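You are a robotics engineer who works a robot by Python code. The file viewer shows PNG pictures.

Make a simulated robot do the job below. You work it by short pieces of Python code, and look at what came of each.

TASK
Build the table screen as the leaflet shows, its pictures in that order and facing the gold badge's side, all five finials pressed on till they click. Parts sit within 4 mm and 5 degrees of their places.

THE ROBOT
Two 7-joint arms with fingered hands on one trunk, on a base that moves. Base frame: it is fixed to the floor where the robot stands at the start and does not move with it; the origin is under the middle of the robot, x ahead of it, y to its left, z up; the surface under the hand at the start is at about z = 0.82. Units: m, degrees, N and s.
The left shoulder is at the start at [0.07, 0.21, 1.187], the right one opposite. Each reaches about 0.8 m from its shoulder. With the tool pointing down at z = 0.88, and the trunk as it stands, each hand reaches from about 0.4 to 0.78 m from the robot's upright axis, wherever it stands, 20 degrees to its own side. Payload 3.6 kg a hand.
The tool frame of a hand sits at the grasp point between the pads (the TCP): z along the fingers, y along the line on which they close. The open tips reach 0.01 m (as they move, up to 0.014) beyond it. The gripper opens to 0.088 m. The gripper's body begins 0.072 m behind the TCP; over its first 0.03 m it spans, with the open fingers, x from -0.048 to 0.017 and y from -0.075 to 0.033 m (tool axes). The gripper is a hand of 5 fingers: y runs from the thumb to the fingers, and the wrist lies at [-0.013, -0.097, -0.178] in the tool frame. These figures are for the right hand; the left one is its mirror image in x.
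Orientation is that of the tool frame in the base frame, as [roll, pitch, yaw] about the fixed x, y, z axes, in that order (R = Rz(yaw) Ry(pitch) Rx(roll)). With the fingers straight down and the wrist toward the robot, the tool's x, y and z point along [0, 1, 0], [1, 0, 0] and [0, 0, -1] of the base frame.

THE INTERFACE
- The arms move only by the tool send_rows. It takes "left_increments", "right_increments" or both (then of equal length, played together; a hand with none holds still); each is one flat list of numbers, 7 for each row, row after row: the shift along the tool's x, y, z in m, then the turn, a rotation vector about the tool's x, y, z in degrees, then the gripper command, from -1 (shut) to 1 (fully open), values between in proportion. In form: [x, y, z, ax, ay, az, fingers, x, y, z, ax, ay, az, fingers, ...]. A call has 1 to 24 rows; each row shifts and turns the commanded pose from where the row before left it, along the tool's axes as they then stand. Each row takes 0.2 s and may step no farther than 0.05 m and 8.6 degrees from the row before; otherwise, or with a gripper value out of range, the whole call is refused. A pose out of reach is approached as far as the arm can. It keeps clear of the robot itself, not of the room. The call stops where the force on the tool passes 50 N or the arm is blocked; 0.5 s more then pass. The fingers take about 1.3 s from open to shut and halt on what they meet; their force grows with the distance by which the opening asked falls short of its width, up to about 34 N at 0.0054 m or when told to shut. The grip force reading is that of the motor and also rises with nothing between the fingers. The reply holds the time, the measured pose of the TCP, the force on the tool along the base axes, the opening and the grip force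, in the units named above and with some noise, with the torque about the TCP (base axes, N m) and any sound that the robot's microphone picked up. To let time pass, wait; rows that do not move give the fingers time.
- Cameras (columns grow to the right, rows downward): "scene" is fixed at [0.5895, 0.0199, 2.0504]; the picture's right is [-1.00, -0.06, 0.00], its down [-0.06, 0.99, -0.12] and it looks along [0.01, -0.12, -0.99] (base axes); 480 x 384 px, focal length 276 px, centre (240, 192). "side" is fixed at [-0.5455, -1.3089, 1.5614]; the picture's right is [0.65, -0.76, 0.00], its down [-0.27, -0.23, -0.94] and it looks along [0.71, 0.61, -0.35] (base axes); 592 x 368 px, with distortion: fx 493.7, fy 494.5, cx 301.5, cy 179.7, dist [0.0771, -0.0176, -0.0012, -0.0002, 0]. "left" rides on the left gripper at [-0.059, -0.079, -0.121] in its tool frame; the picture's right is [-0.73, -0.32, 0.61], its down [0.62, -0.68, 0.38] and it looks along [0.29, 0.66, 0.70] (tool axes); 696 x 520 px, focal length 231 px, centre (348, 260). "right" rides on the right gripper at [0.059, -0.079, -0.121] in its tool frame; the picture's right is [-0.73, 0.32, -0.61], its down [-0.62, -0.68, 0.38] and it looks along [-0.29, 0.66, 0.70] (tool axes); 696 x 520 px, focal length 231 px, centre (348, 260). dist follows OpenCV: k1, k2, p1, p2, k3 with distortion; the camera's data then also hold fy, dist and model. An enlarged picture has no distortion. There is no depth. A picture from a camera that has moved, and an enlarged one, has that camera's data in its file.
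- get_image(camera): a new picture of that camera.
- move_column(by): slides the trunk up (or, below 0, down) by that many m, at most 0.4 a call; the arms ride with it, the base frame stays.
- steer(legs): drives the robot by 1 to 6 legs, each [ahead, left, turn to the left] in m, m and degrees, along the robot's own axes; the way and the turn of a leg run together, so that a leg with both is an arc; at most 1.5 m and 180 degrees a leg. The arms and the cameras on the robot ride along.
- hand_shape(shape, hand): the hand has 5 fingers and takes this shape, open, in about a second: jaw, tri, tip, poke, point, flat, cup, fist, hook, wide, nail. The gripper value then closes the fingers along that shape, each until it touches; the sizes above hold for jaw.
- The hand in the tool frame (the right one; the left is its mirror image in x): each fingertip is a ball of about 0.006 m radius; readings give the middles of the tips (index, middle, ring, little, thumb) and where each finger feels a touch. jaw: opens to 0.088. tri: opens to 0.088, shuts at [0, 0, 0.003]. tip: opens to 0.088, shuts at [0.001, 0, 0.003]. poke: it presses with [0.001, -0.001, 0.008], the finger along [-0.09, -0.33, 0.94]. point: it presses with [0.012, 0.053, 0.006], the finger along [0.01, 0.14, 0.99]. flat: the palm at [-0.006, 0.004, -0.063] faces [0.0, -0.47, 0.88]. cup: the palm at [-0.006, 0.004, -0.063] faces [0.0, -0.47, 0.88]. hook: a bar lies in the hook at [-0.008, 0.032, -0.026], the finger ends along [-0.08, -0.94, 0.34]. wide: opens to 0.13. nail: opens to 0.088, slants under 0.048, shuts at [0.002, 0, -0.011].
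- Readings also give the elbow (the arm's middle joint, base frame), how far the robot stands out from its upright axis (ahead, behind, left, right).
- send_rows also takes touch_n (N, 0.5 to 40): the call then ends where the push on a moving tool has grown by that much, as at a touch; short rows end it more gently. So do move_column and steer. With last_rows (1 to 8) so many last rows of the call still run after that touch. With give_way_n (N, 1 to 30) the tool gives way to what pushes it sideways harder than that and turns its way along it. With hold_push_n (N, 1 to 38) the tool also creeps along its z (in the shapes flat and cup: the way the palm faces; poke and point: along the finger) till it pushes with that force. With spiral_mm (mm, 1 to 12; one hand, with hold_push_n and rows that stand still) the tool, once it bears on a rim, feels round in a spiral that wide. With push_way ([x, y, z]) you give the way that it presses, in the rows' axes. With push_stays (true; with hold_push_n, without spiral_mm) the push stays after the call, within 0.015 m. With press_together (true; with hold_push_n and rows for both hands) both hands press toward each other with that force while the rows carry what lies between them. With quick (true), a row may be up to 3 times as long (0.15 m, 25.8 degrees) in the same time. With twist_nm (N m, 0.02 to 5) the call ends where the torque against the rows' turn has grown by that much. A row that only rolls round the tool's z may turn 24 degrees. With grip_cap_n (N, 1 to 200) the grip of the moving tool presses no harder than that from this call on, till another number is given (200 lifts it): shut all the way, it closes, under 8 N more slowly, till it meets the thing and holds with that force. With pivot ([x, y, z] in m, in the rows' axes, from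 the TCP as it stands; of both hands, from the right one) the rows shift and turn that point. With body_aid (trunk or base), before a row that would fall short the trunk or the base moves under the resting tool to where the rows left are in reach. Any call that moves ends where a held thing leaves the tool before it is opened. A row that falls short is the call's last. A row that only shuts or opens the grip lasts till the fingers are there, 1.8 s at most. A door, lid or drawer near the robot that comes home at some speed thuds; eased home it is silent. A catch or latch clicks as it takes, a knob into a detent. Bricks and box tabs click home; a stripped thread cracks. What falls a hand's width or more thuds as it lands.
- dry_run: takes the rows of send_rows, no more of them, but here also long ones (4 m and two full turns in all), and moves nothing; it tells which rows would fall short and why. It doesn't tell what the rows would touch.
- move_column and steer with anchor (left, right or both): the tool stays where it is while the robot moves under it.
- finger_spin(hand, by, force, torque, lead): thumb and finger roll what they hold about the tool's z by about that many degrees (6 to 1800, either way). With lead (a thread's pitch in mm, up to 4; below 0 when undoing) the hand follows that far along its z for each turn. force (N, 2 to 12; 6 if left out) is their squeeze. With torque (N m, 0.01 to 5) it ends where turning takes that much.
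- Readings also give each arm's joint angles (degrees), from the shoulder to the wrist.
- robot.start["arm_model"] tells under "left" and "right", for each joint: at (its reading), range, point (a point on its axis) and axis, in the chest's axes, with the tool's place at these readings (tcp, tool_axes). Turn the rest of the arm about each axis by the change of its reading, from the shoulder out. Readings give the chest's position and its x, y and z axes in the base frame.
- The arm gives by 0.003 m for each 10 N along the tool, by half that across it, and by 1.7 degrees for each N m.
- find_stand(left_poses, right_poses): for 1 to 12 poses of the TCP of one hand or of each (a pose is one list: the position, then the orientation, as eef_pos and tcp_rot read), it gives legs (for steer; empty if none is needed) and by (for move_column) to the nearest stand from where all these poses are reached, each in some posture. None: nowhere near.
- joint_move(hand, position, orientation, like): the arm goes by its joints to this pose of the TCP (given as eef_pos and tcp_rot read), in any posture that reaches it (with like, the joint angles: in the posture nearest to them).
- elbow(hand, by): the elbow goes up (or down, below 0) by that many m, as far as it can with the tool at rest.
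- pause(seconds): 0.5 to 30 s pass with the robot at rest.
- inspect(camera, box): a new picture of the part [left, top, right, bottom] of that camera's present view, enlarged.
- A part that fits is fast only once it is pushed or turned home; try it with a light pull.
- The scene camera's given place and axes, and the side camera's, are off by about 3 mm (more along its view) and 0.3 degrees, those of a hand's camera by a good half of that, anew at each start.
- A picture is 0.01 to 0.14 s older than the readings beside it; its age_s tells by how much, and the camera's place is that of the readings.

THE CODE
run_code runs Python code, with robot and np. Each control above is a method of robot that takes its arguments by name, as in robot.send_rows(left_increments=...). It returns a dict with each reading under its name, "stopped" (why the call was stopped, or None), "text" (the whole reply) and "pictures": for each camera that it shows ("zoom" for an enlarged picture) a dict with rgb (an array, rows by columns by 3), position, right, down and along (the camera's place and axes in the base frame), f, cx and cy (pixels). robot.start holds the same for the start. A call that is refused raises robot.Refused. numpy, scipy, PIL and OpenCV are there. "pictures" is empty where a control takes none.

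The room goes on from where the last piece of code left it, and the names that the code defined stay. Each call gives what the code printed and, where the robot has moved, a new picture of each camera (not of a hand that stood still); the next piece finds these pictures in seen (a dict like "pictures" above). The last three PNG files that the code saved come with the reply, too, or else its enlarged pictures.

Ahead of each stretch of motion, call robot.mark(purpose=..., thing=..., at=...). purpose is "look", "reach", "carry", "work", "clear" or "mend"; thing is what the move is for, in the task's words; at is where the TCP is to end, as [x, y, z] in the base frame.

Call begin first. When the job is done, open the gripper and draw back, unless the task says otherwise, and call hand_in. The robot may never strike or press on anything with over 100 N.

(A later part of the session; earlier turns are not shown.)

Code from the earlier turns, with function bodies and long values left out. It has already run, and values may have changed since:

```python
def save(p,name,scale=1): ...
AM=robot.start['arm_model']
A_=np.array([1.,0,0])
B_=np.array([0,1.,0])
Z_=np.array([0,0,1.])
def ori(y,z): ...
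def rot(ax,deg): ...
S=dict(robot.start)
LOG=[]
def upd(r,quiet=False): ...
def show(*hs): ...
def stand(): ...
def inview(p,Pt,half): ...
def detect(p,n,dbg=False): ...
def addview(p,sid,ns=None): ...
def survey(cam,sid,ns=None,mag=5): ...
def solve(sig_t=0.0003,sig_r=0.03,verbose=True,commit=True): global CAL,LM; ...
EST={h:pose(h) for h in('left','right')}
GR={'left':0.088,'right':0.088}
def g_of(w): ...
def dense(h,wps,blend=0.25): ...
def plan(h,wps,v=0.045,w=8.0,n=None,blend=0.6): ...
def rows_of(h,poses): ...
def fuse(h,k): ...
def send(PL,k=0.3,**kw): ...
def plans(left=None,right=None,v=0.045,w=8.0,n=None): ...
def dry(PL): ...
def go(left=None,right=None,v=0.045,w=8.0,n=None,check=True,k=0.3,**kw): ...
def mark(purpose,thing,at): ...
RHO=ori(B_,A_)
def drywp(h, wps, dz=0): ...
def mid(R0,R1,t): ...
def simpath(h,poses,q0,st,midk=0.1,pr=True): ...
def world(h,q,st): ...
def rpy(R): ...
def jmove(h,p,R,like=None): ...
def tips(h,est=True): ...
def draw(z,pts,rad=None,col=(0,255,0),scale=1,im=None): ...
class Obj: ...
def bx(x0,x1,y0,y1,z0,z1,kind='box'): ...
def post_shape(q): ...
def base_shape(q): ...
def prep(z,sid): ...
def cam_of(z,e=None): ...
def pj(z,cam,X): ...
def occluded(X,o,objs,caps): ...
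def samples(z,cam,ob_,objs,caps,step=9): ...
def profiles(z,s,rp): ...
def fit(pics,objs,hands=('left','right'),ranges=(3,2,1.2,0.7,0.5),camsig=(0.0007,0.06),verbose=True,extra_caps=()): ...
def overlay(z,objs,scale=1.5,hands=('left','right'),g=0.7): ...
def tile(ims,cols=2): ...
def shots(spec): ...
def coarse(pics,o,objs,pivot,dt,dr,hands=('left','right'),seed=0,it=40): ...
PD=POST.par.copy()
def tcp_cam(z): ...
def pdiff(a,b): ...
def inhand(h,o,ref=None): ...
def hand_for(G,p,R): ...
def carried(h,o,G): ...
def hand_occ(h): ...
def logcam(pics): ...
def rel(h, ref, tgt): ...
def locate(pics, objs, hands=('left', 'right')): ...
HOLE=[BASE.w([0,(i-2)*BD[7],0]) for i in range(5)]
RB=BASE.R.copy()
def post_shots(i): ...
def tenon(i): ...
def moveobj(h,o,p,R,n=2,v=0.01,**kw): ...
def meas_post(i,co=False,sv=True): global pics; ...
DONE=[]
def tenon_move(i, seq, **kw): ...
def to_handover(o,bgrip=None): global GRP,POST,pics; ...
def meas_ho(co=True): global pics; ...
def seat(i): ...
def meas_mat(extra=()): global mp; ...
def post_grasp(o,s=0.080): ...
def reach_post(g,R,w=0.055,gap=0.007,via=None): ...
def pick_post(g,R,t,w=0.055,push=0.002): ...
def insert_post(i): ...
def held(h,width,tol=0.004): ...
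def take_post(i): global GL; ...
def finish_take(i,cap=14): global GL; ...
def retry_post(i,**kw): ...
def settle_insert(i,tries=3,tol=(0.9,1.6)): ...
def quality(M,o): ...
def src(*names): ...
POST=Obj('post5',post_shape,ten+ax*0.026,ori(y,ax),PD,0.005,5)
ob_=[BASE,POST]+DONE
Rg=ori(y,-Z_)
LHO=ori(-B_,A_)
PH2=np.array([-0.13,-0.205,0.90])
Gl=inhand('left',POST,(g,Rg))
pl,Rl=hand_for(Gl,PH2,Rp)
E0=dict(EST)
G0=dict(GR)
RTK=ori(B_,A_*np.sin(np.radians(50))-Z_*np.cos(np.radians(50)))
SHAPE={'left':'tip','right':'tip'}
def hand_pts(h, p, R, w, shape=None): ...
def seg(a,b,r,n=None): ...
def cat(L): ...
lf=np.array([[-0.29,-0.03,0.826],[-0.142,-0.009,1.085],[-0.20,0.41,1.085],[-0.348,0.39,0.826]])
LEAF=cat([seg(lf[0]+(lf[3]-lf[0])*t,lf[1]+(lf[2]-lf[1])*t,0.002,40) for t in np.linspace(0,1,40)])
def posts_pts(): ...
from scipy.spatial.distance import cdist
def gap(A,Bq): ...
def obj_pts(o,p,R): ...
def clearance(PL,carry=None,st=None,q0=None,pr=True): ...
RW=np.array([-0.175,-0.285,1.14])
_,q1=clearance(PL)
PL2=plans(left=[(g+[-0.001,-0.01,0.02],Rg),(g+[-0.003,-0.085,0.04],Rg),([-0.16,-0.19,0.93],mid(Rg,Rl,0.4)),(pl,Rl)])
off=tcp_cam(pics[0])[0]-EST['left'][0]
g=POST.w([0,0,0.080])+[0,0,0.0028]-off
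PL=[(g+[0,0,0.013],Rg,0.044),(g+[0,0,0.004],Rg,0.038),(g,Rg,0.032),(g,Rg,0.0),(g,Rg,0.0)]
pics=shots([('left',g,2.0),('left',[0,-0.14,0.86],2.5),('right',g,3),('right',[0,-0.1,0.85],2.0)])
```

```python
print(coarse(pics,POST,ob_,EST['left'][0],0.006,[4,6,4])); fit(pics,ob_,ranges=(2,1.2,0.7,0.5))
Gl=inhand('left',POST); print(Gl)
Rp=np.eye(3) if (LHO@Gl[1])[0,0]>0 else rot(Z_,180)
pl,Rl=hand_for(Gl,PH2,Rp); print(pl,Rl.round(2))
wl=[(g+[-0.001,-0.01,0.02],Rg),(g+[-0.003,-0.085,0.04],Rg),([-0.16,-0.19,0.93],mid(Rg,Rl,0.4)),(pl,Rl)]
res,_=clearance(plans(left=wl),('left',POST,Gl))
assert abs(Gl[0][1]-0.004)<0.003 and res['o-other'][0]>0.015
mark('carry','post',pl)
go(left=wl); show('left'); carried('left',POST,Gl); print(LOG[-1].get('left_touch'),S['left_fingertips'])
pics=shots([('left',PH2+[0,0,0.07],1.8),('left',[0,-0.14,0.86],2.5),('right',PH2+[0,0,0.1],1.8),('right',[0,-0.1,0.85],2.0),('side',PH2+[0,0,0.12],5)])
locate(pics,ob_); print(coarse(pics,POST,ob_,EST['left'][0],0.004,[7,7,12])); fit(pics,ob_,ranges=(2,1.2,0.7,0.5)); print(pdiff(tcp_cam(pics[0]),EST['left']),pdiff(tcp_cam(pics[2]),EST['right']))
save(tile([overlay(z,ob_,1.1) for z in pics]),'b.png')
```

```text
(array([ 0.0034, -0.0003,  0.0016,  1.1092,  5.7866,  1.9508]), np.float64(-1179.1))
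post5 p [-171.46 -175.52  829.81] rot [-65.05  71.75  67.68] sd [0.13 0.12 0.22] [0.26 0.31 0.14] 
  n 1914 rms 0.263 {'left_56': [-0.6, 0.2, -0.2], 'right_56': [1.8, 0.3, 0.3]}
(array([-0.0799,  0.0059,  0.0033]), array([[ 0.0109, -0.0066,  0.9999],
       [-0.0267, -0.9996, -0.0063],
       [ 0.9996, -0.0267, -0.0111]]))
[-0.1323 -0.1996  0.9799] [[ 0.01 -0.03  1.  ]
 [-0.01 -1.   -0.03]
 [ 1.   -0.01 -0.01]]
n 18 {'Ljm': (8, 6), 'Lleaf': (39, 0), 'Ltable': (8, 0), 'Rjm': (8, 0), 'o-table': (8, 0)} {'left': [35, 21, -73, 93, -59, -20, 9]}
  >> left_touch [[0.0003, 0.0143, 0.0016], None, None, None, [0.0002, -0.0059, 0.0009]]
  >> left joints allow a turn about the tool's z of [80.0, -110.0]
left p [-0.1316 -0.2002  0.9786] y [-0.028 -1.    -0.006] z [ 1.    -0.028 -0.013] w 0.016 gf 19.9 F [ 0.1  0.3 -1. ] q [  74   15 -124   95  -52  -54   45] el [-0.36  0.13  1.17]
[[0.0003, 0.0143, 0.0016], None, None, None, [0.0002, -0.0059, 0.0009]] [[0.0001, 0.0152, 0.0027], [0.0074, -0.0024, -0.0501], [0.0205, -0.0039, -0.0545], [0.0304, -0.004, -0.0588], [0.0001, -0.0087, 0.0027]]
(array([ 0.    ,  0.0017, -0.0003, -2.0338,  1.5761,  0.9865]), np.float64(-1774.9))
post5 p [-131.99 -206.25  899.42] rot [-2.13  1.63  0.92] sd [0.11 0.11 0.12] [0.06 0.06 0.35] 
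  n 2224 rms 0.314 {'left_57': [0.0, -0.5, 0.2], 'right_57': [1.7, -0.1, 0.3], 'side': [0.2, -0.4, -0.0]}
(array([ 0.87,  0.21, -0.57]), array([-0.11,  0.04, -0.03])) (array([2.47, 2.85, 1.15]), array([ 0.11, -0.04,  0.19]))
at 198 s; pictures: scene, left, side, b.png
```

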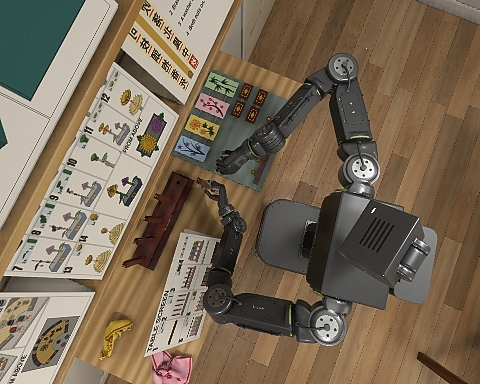

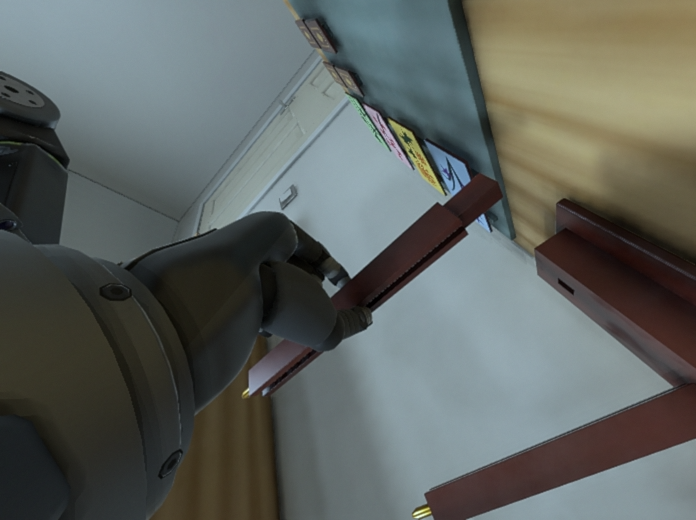

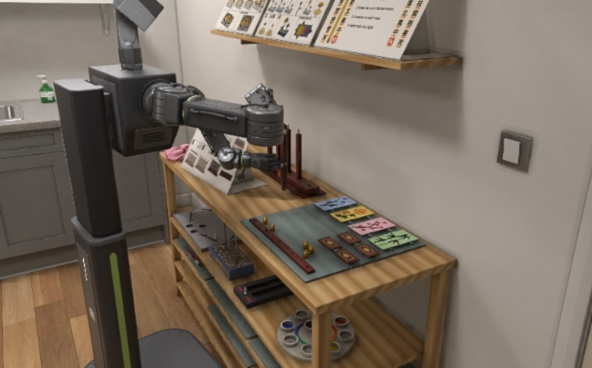

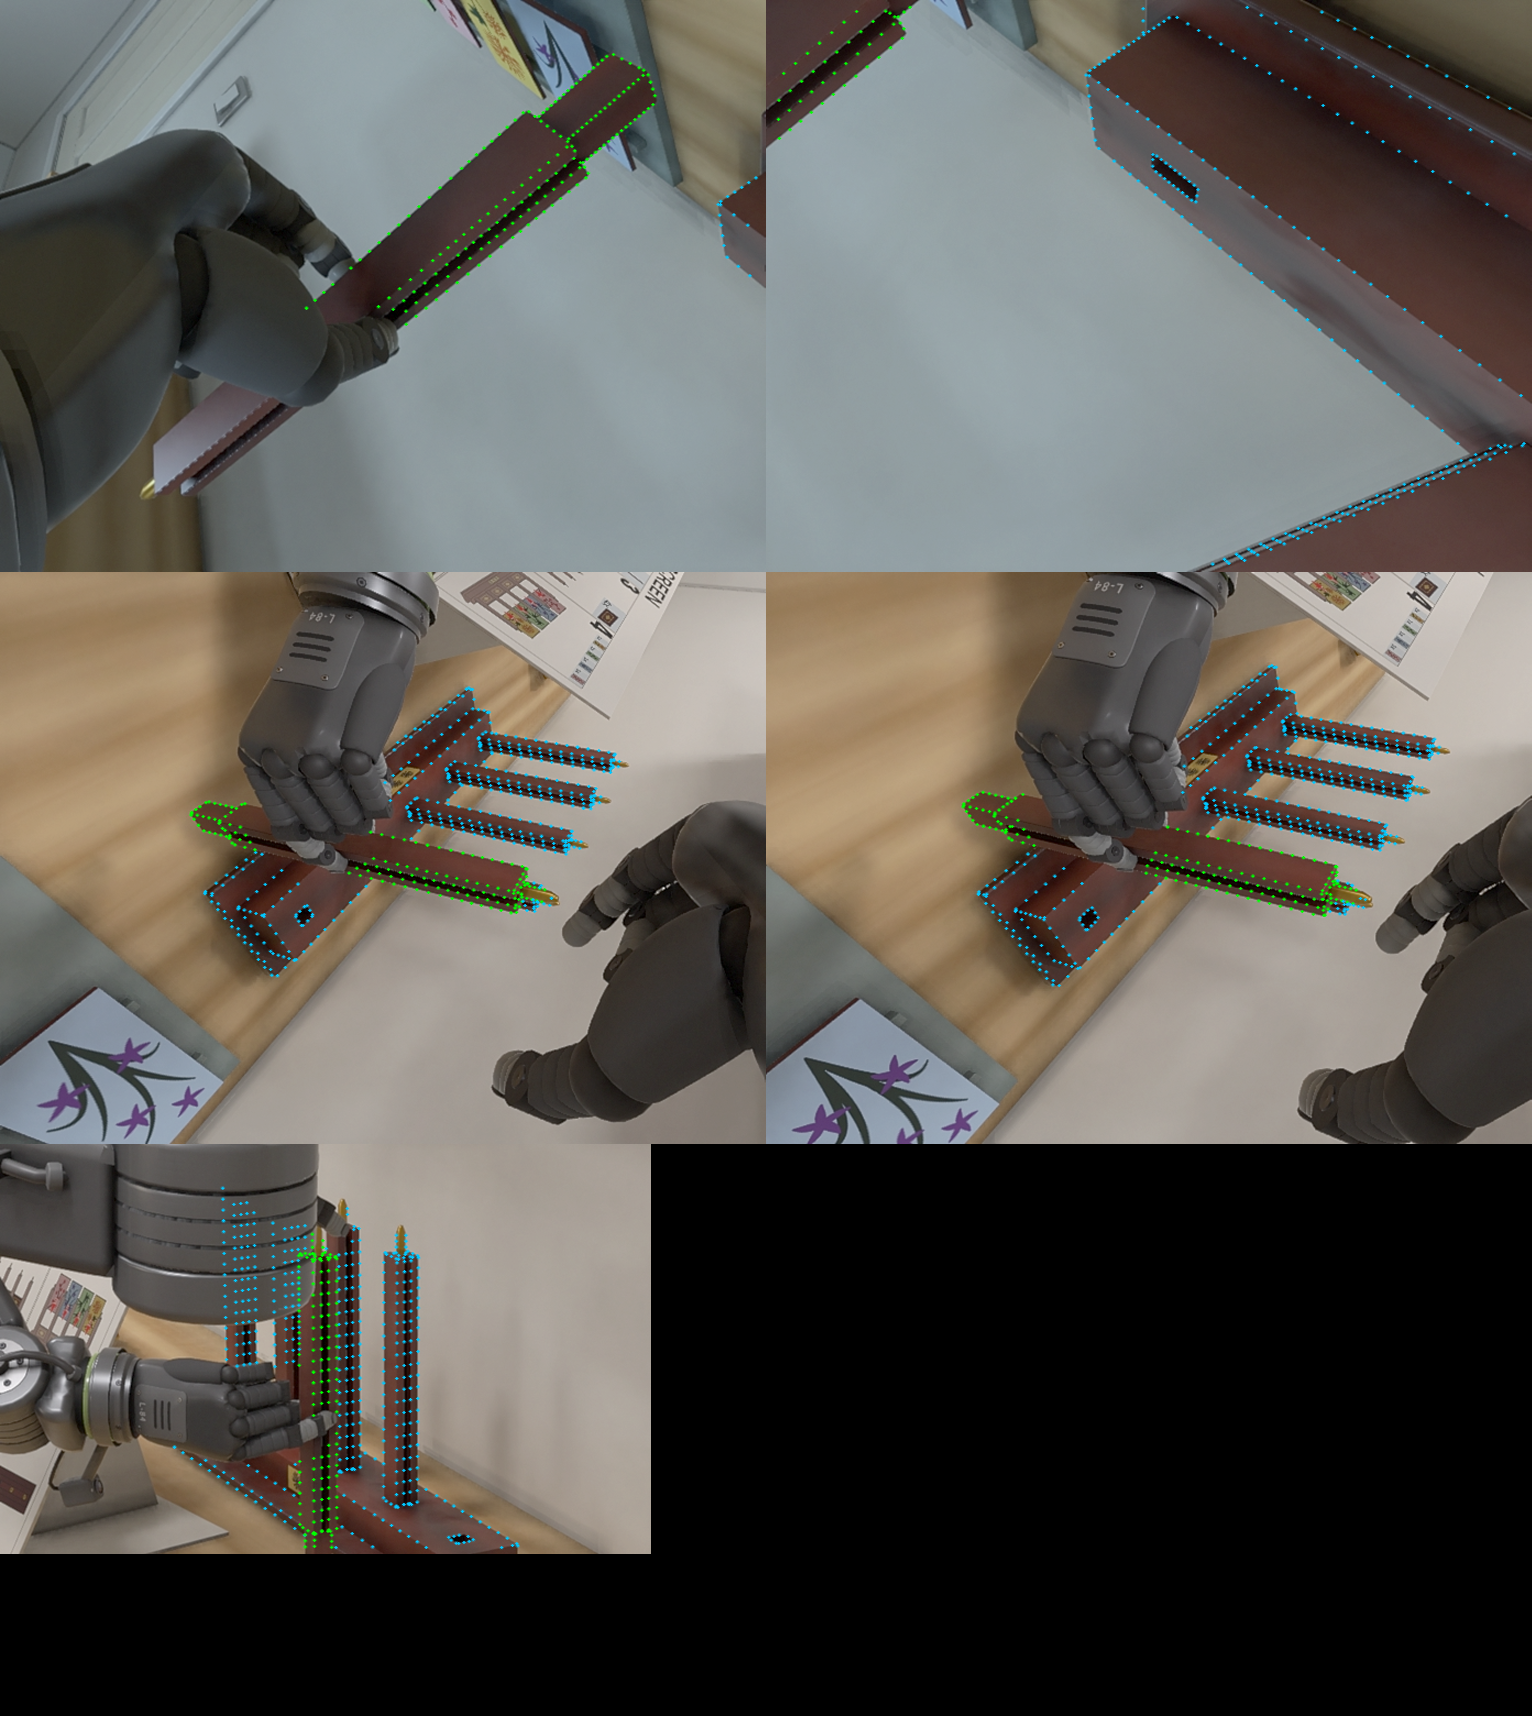

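```python
def tk(th): return ori(B_,A_*np.sin(np.radians(th))-Z_*np.cos(np.radians(th)))
Rt=POST.R@tk(60); off=tcp_cam(pics[2])[0]-EST['right'][0]
pt=POST.w([0,0,0.172])-Rt@[0,0.002,0.0025]-off; print(pt)
wr=[(pt-Rt[:,2]*0.045+[0,-0.008,0.003],Rt,0.048),(pt-Rt[:,2]*0.02,Rt,0.044),(pt,Rt,0.036)]
PL=plans(right=wr,v=0.025); clearance(PL); print(dry(PL))
op=obj_pts(POST,POST.p,POST.R); print([round(gap(op,hand_pts('right',p+off,R,w))*1000) for p,R,w in PL['right']])
mark('reach','post',pt)
send(PL,k=0); show('right')
pics=shots([('left',PH2+[0,0,0.07],1.8),('left',[0,-0.14,0.86],2.5),('right',PH2+[0,0,0.13],1.8),('right',[0,-0.1,0.85],2.0),('side',PH2+[0,0,0.15],6)])
locate(pics,ob_); print(coarse(pics,POST,ob_,EST['left'][0],0.002,[3,3,5])); fit(pics,ob_,ranges=(2,1.2,0.7,0.5)); tr=tcp_cam(pics[2]); print(pdiff(tr,EST['right']))
print('grip point in tool',((POST.w([0,0,0.172])-tr[0])@tr[1]*1000).round(1),S['right_fingertips'])
save(tile([overlay(z,ob_,1.1) for z in pics]),'b.png')
```

```text
[-0.1317 -0.2047  1.0715]
n 7 {'Ljm': (39, 0), 'Rjm': (7, 0), 'LR': (48, 6)} {'right': [61, 52, -75, 125, 22, -46, -15]}
every row is in reach
[58, 41, 31, 24, 15, 7, 5]
  >> left_touch [[-0.0001, 0.0128, 0.0015], None, None, None, [-0.0001, -0.0067, 0.0012]]
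  >> right joints allow a turn about the tool's z of [140.0, -170.0]
right p [-0.1307 -0.205   1.0713] y [-0.013  0.999 -0.038] z [ 0.853 -0.009 -0.523] w 0.0361 gf 0.0 F [ 0.7  0.  -0.4] q [ 70  54 -86 127  19 -45  -6] el [-0.35 -0.58  1.2 ]
(array([-0.    ,  0.0003,  0.0001,  1.2726,  0.0834, -0.3124]), np.float64(-1810.6))
post5 p [-132.19 -204.19  899.38] rot [-0.91  1.81  0.56] sd [0.12 0.1  0.14] [0.05 0.07 0.31] 
  n 2025 rms 0.289 {'left_58': [-0.3, -0.3, 0.0], 'right_58': [2.2, 0.6, 0.6], 'side': [0.1, -0.1, -0.0]}
(array([1.88, 2.05, 0.31]), array([ 0.05, -0.11, -0.13]))
grip point in tool [-1.2  1.2  2.9] [[0.0, 0.0231, 0.0022], [-0.0073, -0.0026, -0.0398], [-0.0211, -0.0058, -0.0474], [-0.0307, -0.0062, -0.052], [0.0004, -0.0237, 0.0019]]
at 200 s; pictures: scene, right, side, b.png
```

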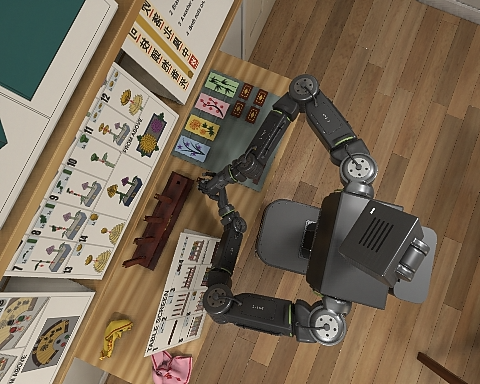

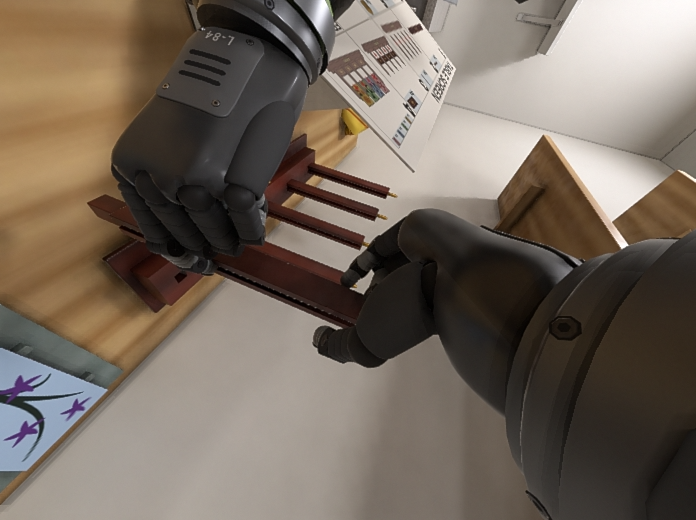

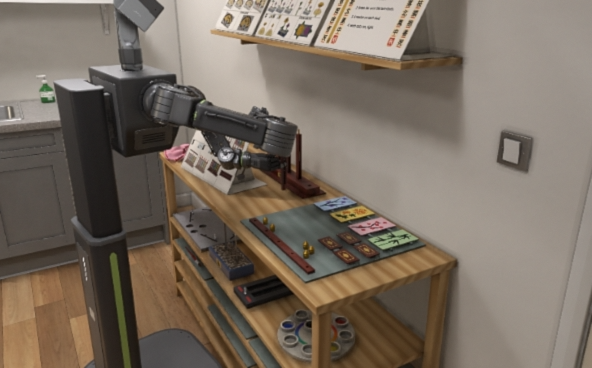

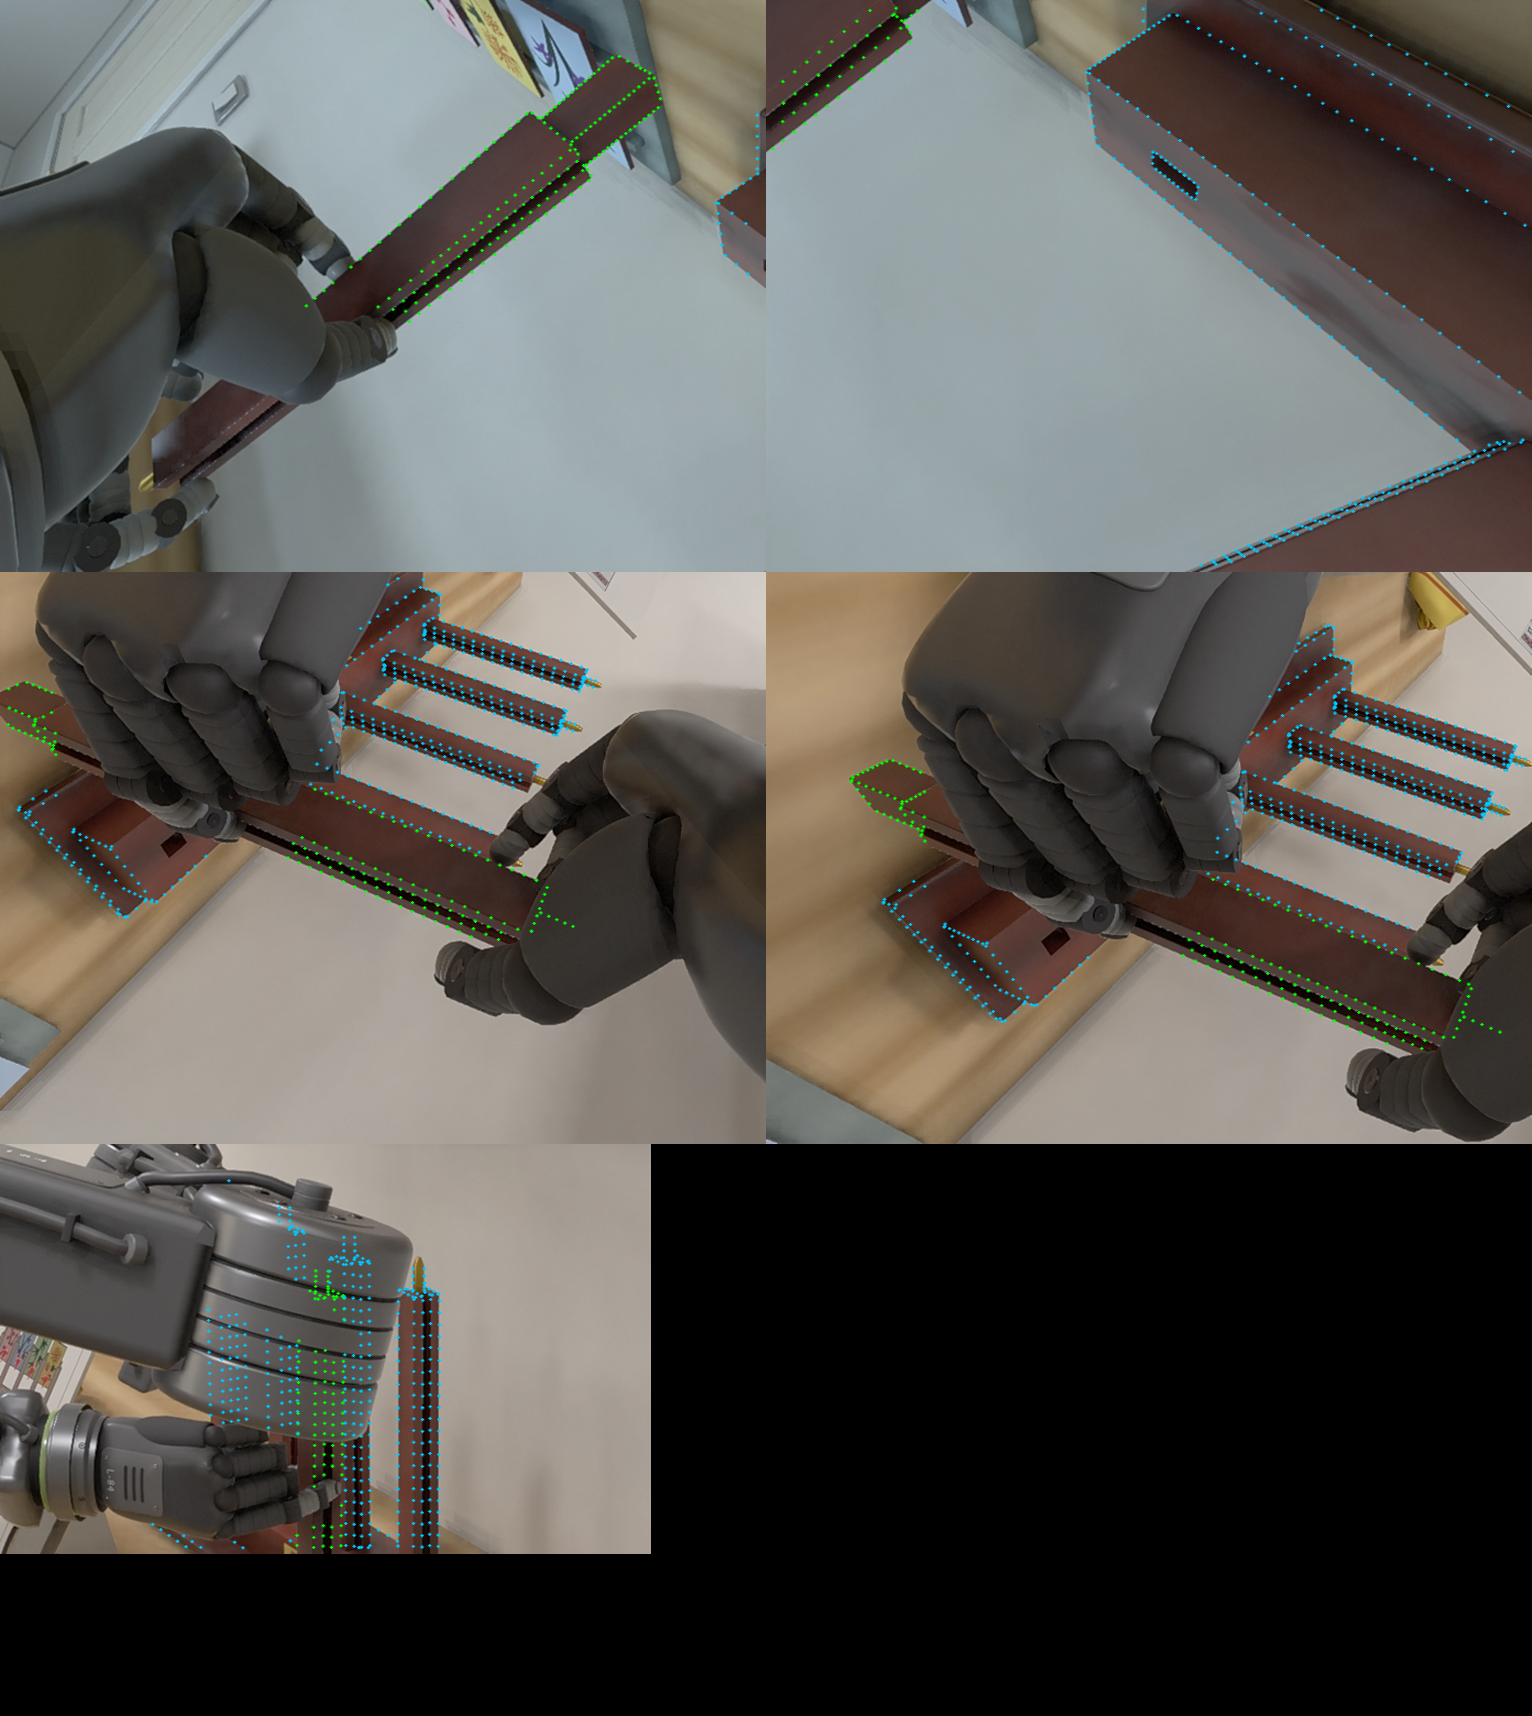

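```python
p,R=EST['right']; p=p+R@[-0.0005,0,0.0008]
send({'right':[(p,R,0.0)]*3},k=0,grip_cap_n=20); show(); print(LOG[-1].get('right_touch'),S['right_fingertips'],held('right',0.019))
```

```text
>> left_mean force [0.36, 0.14, 0.14]
  >> left_touch [[-0.0007, 0.0134, 0.002], None, None, None, [0.0003, -0.0064, 0.0002]]
  >> right_mean force [0.23, 0.23, -0.18]
  >> right_touch [[0.0001, 0.0118, 0.0022], None, None, None, [0.0006, -0.0075, 0.0008]]
  >> right joints allow a turn about the tool's z of [140.0, -170.0]
left p [-0.1318 -0.2001  0.9784] y [-0.028 -1.    -0.006] z [ 1.    -0.028 -0.013] w 0.016 gf 19.7 F [-0.9  0.5 -0.8] q [  74   15 -124   95  -52  -54   44] el [-0.37  0.13  1.17]
right p [-0.1307 -0.2041  1.0713] y [-0.012  0.999 -0.037] z [ 0.852 -0.009 -0.523] w 0.0154 gf 20.5 F [-0.2 -0.1 -0.1] q [ 70  54 -86 126  19 -45  -7] el [-0.35 -0.58  1.2 ]
[[0.0001, 0.0118, 0.0022], None, None, None, [0.0006, -0.0075, 0.0008]] [[0.0003, 0.015, 0.0026], [-0.0068, -0.0036, -0.0472], [-0.0194, -0.0049, -0.0529], [-0.0292, -0.0058, -0.0581], [0.0013, -0.0113, 0.0018]] True
at 203 s; pictures: scene, right, side
```

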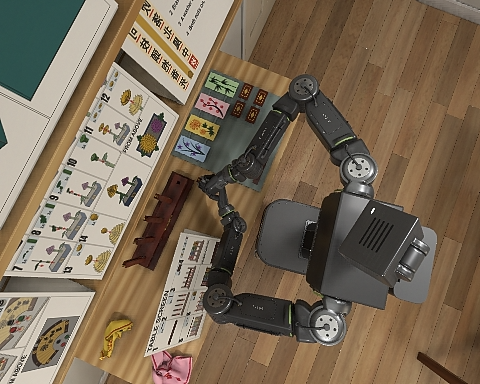

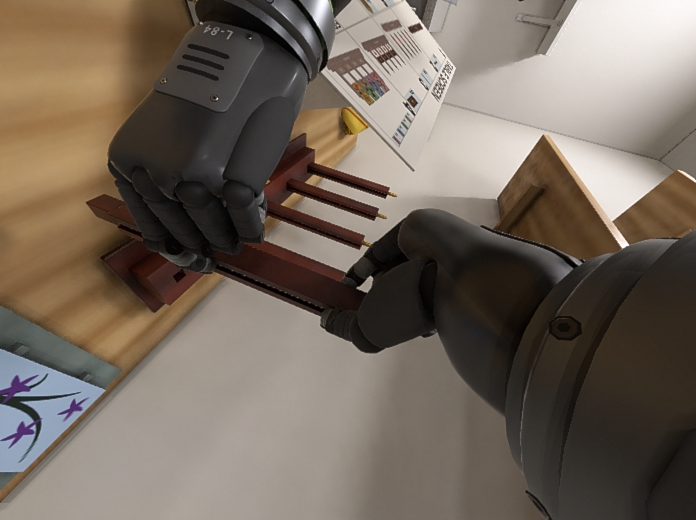

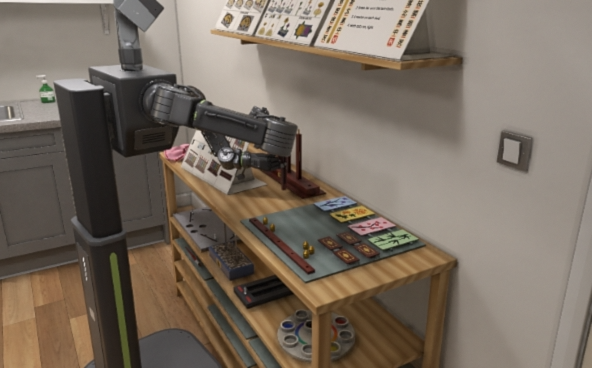

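```python
GRt=inhand('right',POST)
p,R=EST['left']; ob=p+[-0.05,0.005,0.0]
mark('clear','post',ob)
send({'left':[(p,R,0.044)]+[(q,Q,0.044) for q,Q,w in plan('left',[(ob,R)],v=0.03)]})
pr,Rr=hand_for(GRt,HOLE[0]+[0,0,0.026+0.008],RB); GR['right']=0.0
wr=[(pr+[-0.04,-0.004,0.012],Rr),(pr,Rr)]
clearance(plans(right=wr),('right',POST,GRt))
mark('carry','post',pr)
go(right=wr,v=0.035); show('right'); carried('right',POST,GRt)
def meas0(co=True):
    global pics
    c=HOLE[0]+[0,0,0.012]
    pics=shots([('right',c,6),('right',c+[0,0.02,0.08],2.0),('left',c,6),('left',c+[0,0.04,0.07],2.2),('side',c+[0,0,0.02],6)])
    locate(pics,ob_)
    if co: coarse(pics,POST,ob_,EST['right'][0],0.003,[5,5,8])
    fit(pics,ob_,ranges=(2,1.2,0.7,0.5)); print('tenon',tenon(0),LOG[-1].get('right_touch'))
    save(tile([overlay(z,ob_,1.0) for z in pics[:4]]),'b.png')
meas0()
```

```text
>> right_touch [[-0.0002, 0.0119, 0.0016], None, None, None, [0.0011, -0.0084, 0.0007]]
  >> left joints allow a turn about the tool's z of [110.0, -120.0]
n 4 {'Ljm': (34, 0), 'Rjm': (24, 0), 'o-table': (37, 3)} {'right': [69, 39, -80, 93, 33, -30, -26]}
  >> right_touch [[-0.0003, 0.0114, 0.0027], None, None, None, [0.0011, -0.0076, 0.0002]]
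  >> right joints allow a turn about the tool's z of [70.0, -170.0]
right p [-0.0043 -0.1789  1.0631] y [-0.006  1.    -0.023] z [ 0.867 -0.006 -0.498] w 0.0151 gf 19.9 F [ 0.1  0.7 -0.5] q [ 75  40 -89  95  28 -28 -15] el [-0.31 -0.52  1.21]
post5 p [   3.3  -175.96  891.14] rot [-0.24 -1.62 -2.08] sd [0.07 0.04 0.06] [0.03 0.05 0.19] 
  n 2878 rms 0.301 {'left_59': [0.0, 0.0, 0.6], 'right_59': [1.5, 0.8, 1.4], 'side': [-0.1, -0.2, 0.1]}
tenon (array([5.39, 0.28, 8.61]), array([-0.23, -1.65, -2.15])) [[-0.0003, 0.0114, 0.0027], None, None, None, [0.0011, -0.0076, 0.0002]]
at 207 s; pictures: scene, right, left, side, b.png
```

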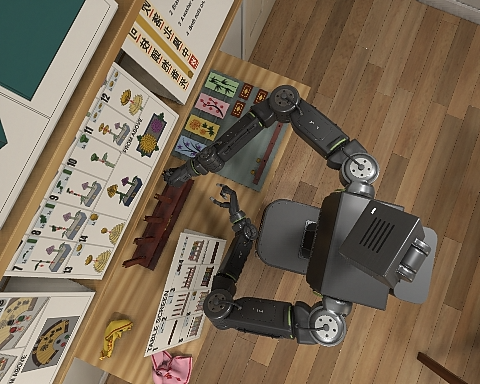

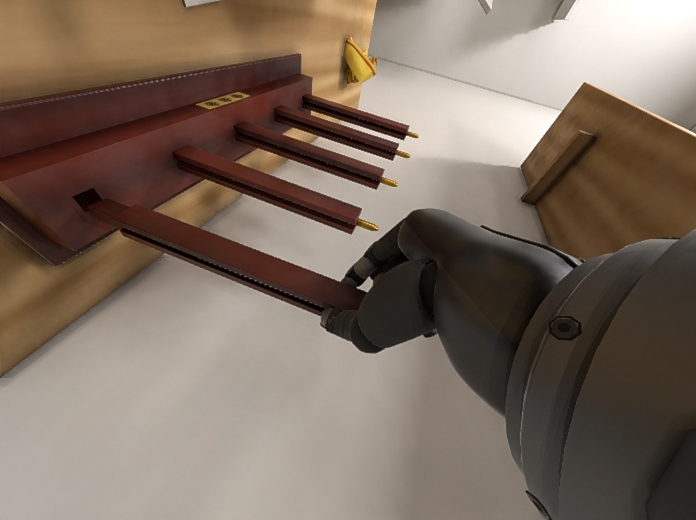

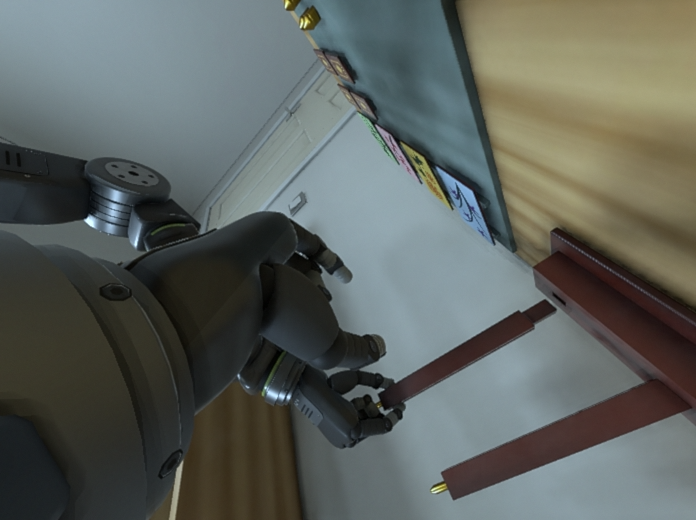

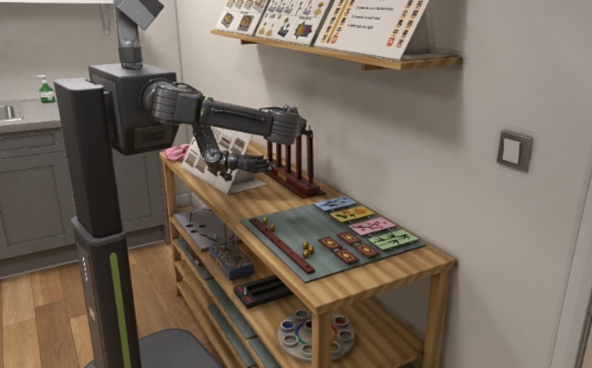

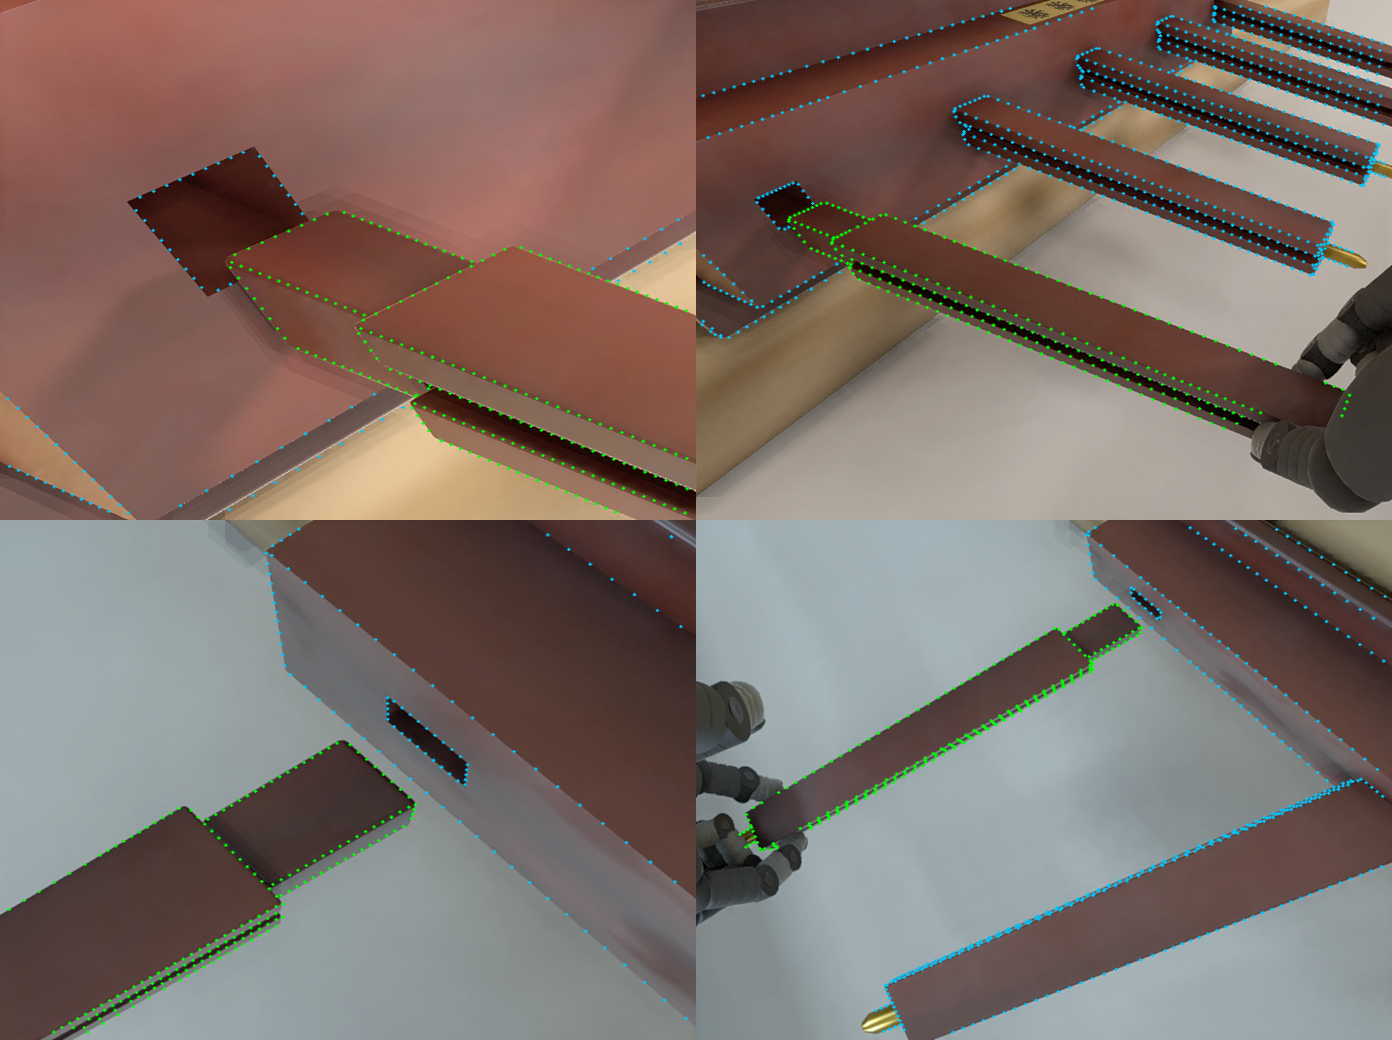

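```python
mark('work','post',EST['right'][0]-[0,0,0.034])
moveobj('right',POST,HOLE[0]+[0,0,PD[6]+0.0016],RB,n=3); meas0()
```

```text
>> right_touch [[-0.0001, 0.0123, 0.0025], None, None, None, [0.0002, -0.0079, 0.0016]]
  >> right joints allow a turn about the tool's z of [80.0, -180.0]
post5 p [   0.81 -178.8   884.87] rot [-0.4  -0.71  0.83] sd [0.06 0.04 0.07] [0.03 0.05 0.18] 
  n 2932 rms 0.292 {'left_60': [-0.3, -0.0, 0.5], 'right_60': [1.7, 0.1, 1.6], 'side': [-0.1, -0.6, 0.2]}
tenon (array([ 2.49, -2.62,  2.33]), array([-0.4 , -0.73,  0.76])) [[-0.0001, 0.0123, 0.0025], None, None, None, [0.0002, -0.0079, 0.0016]]
at 207 s; pictures: scene, right, side, b.png
```

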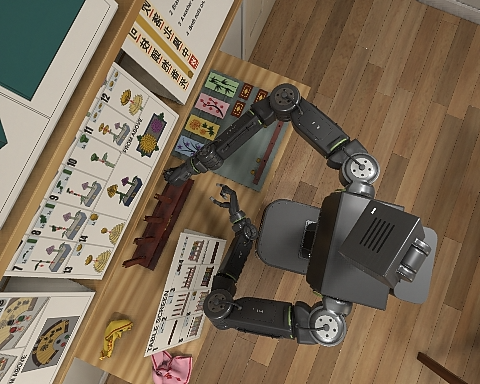

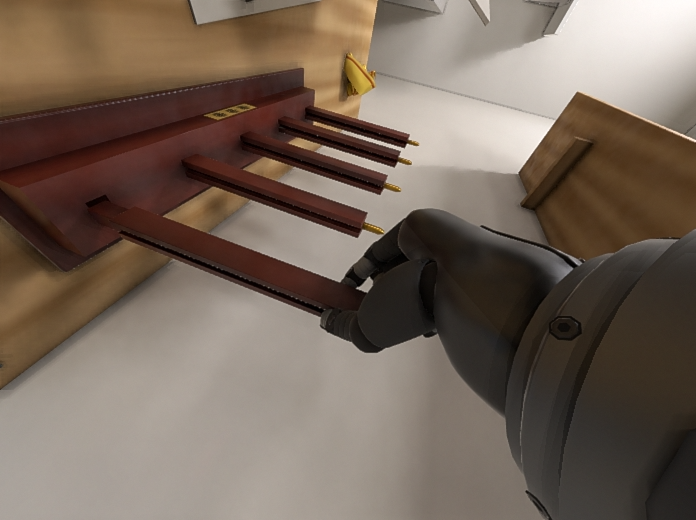

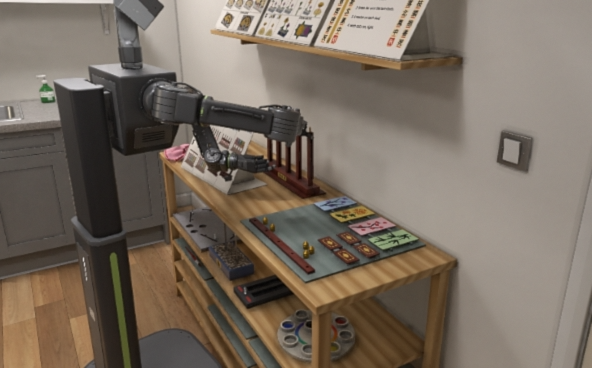

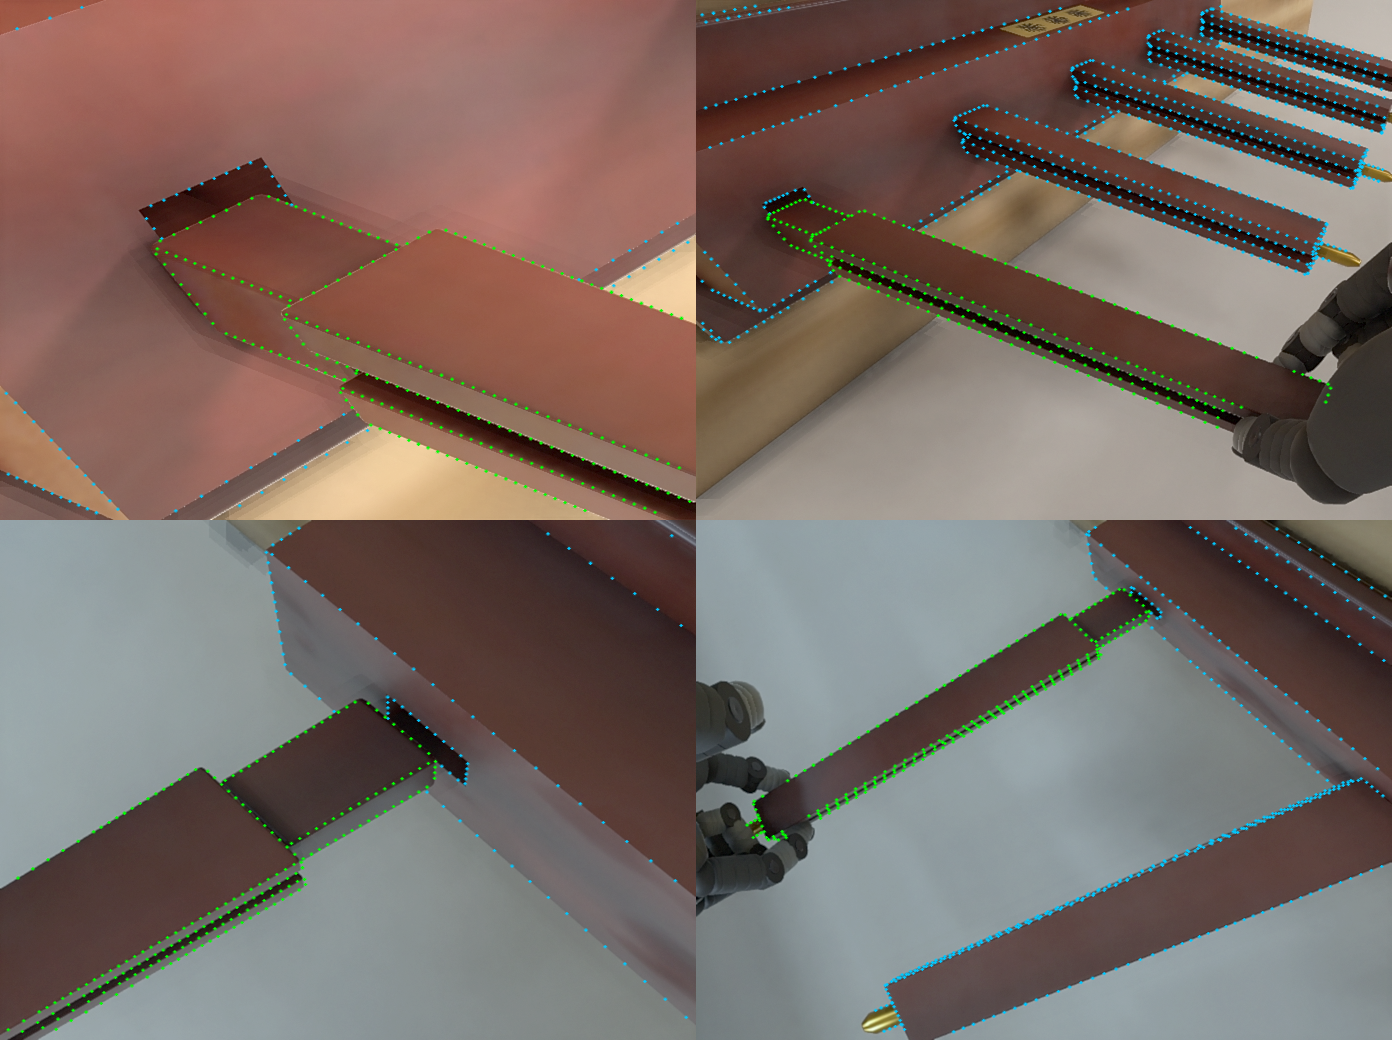

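```python
upd(robot.pause(seconds=1.5)); print(S['right_fingertips']); meas0()
```

```text
>> left_mean force [-0.14, -0.08, 0.1]
  >> right_mean force [-0.15, 0.28, 0.02]
  >> right_touch [[-0.0006, 0.0122, 0.0025], None, None, None, [0.0009, -0.0084, 0.0025]]
[[-0.0004, 0.0132, 0.0034], [-0.0068, -0.0021, -0.0488], [-0.021, -0.0039, -0.0552], [-0.0302, -0.005, -0.0593], [-0.0004, -0.0106, 0.0016]]
post5 p [   1.56 -179.01  884.64] rot [-0.47 -0.89  0.93] sd [0.06 0.04 0.07] [0.03 0.05 0.18] 
  n 2938 rms 0.289 {'left_61': [-0.2, -0.0, 0.5], 'right_61': [1.4, 0.6, 1.7], 'side': [-0.2, -0.4, 0.2]}
tenon (array([ 3.32, -2.86,  2.11]), array([-0.46, -0.91,  0.86])) [[-0.0006, 0.0122, 0.0025], None, None, None, [0.0009, -0.0084, 0.0025]]
at 209 s; pictures: scene, side, b.png
```

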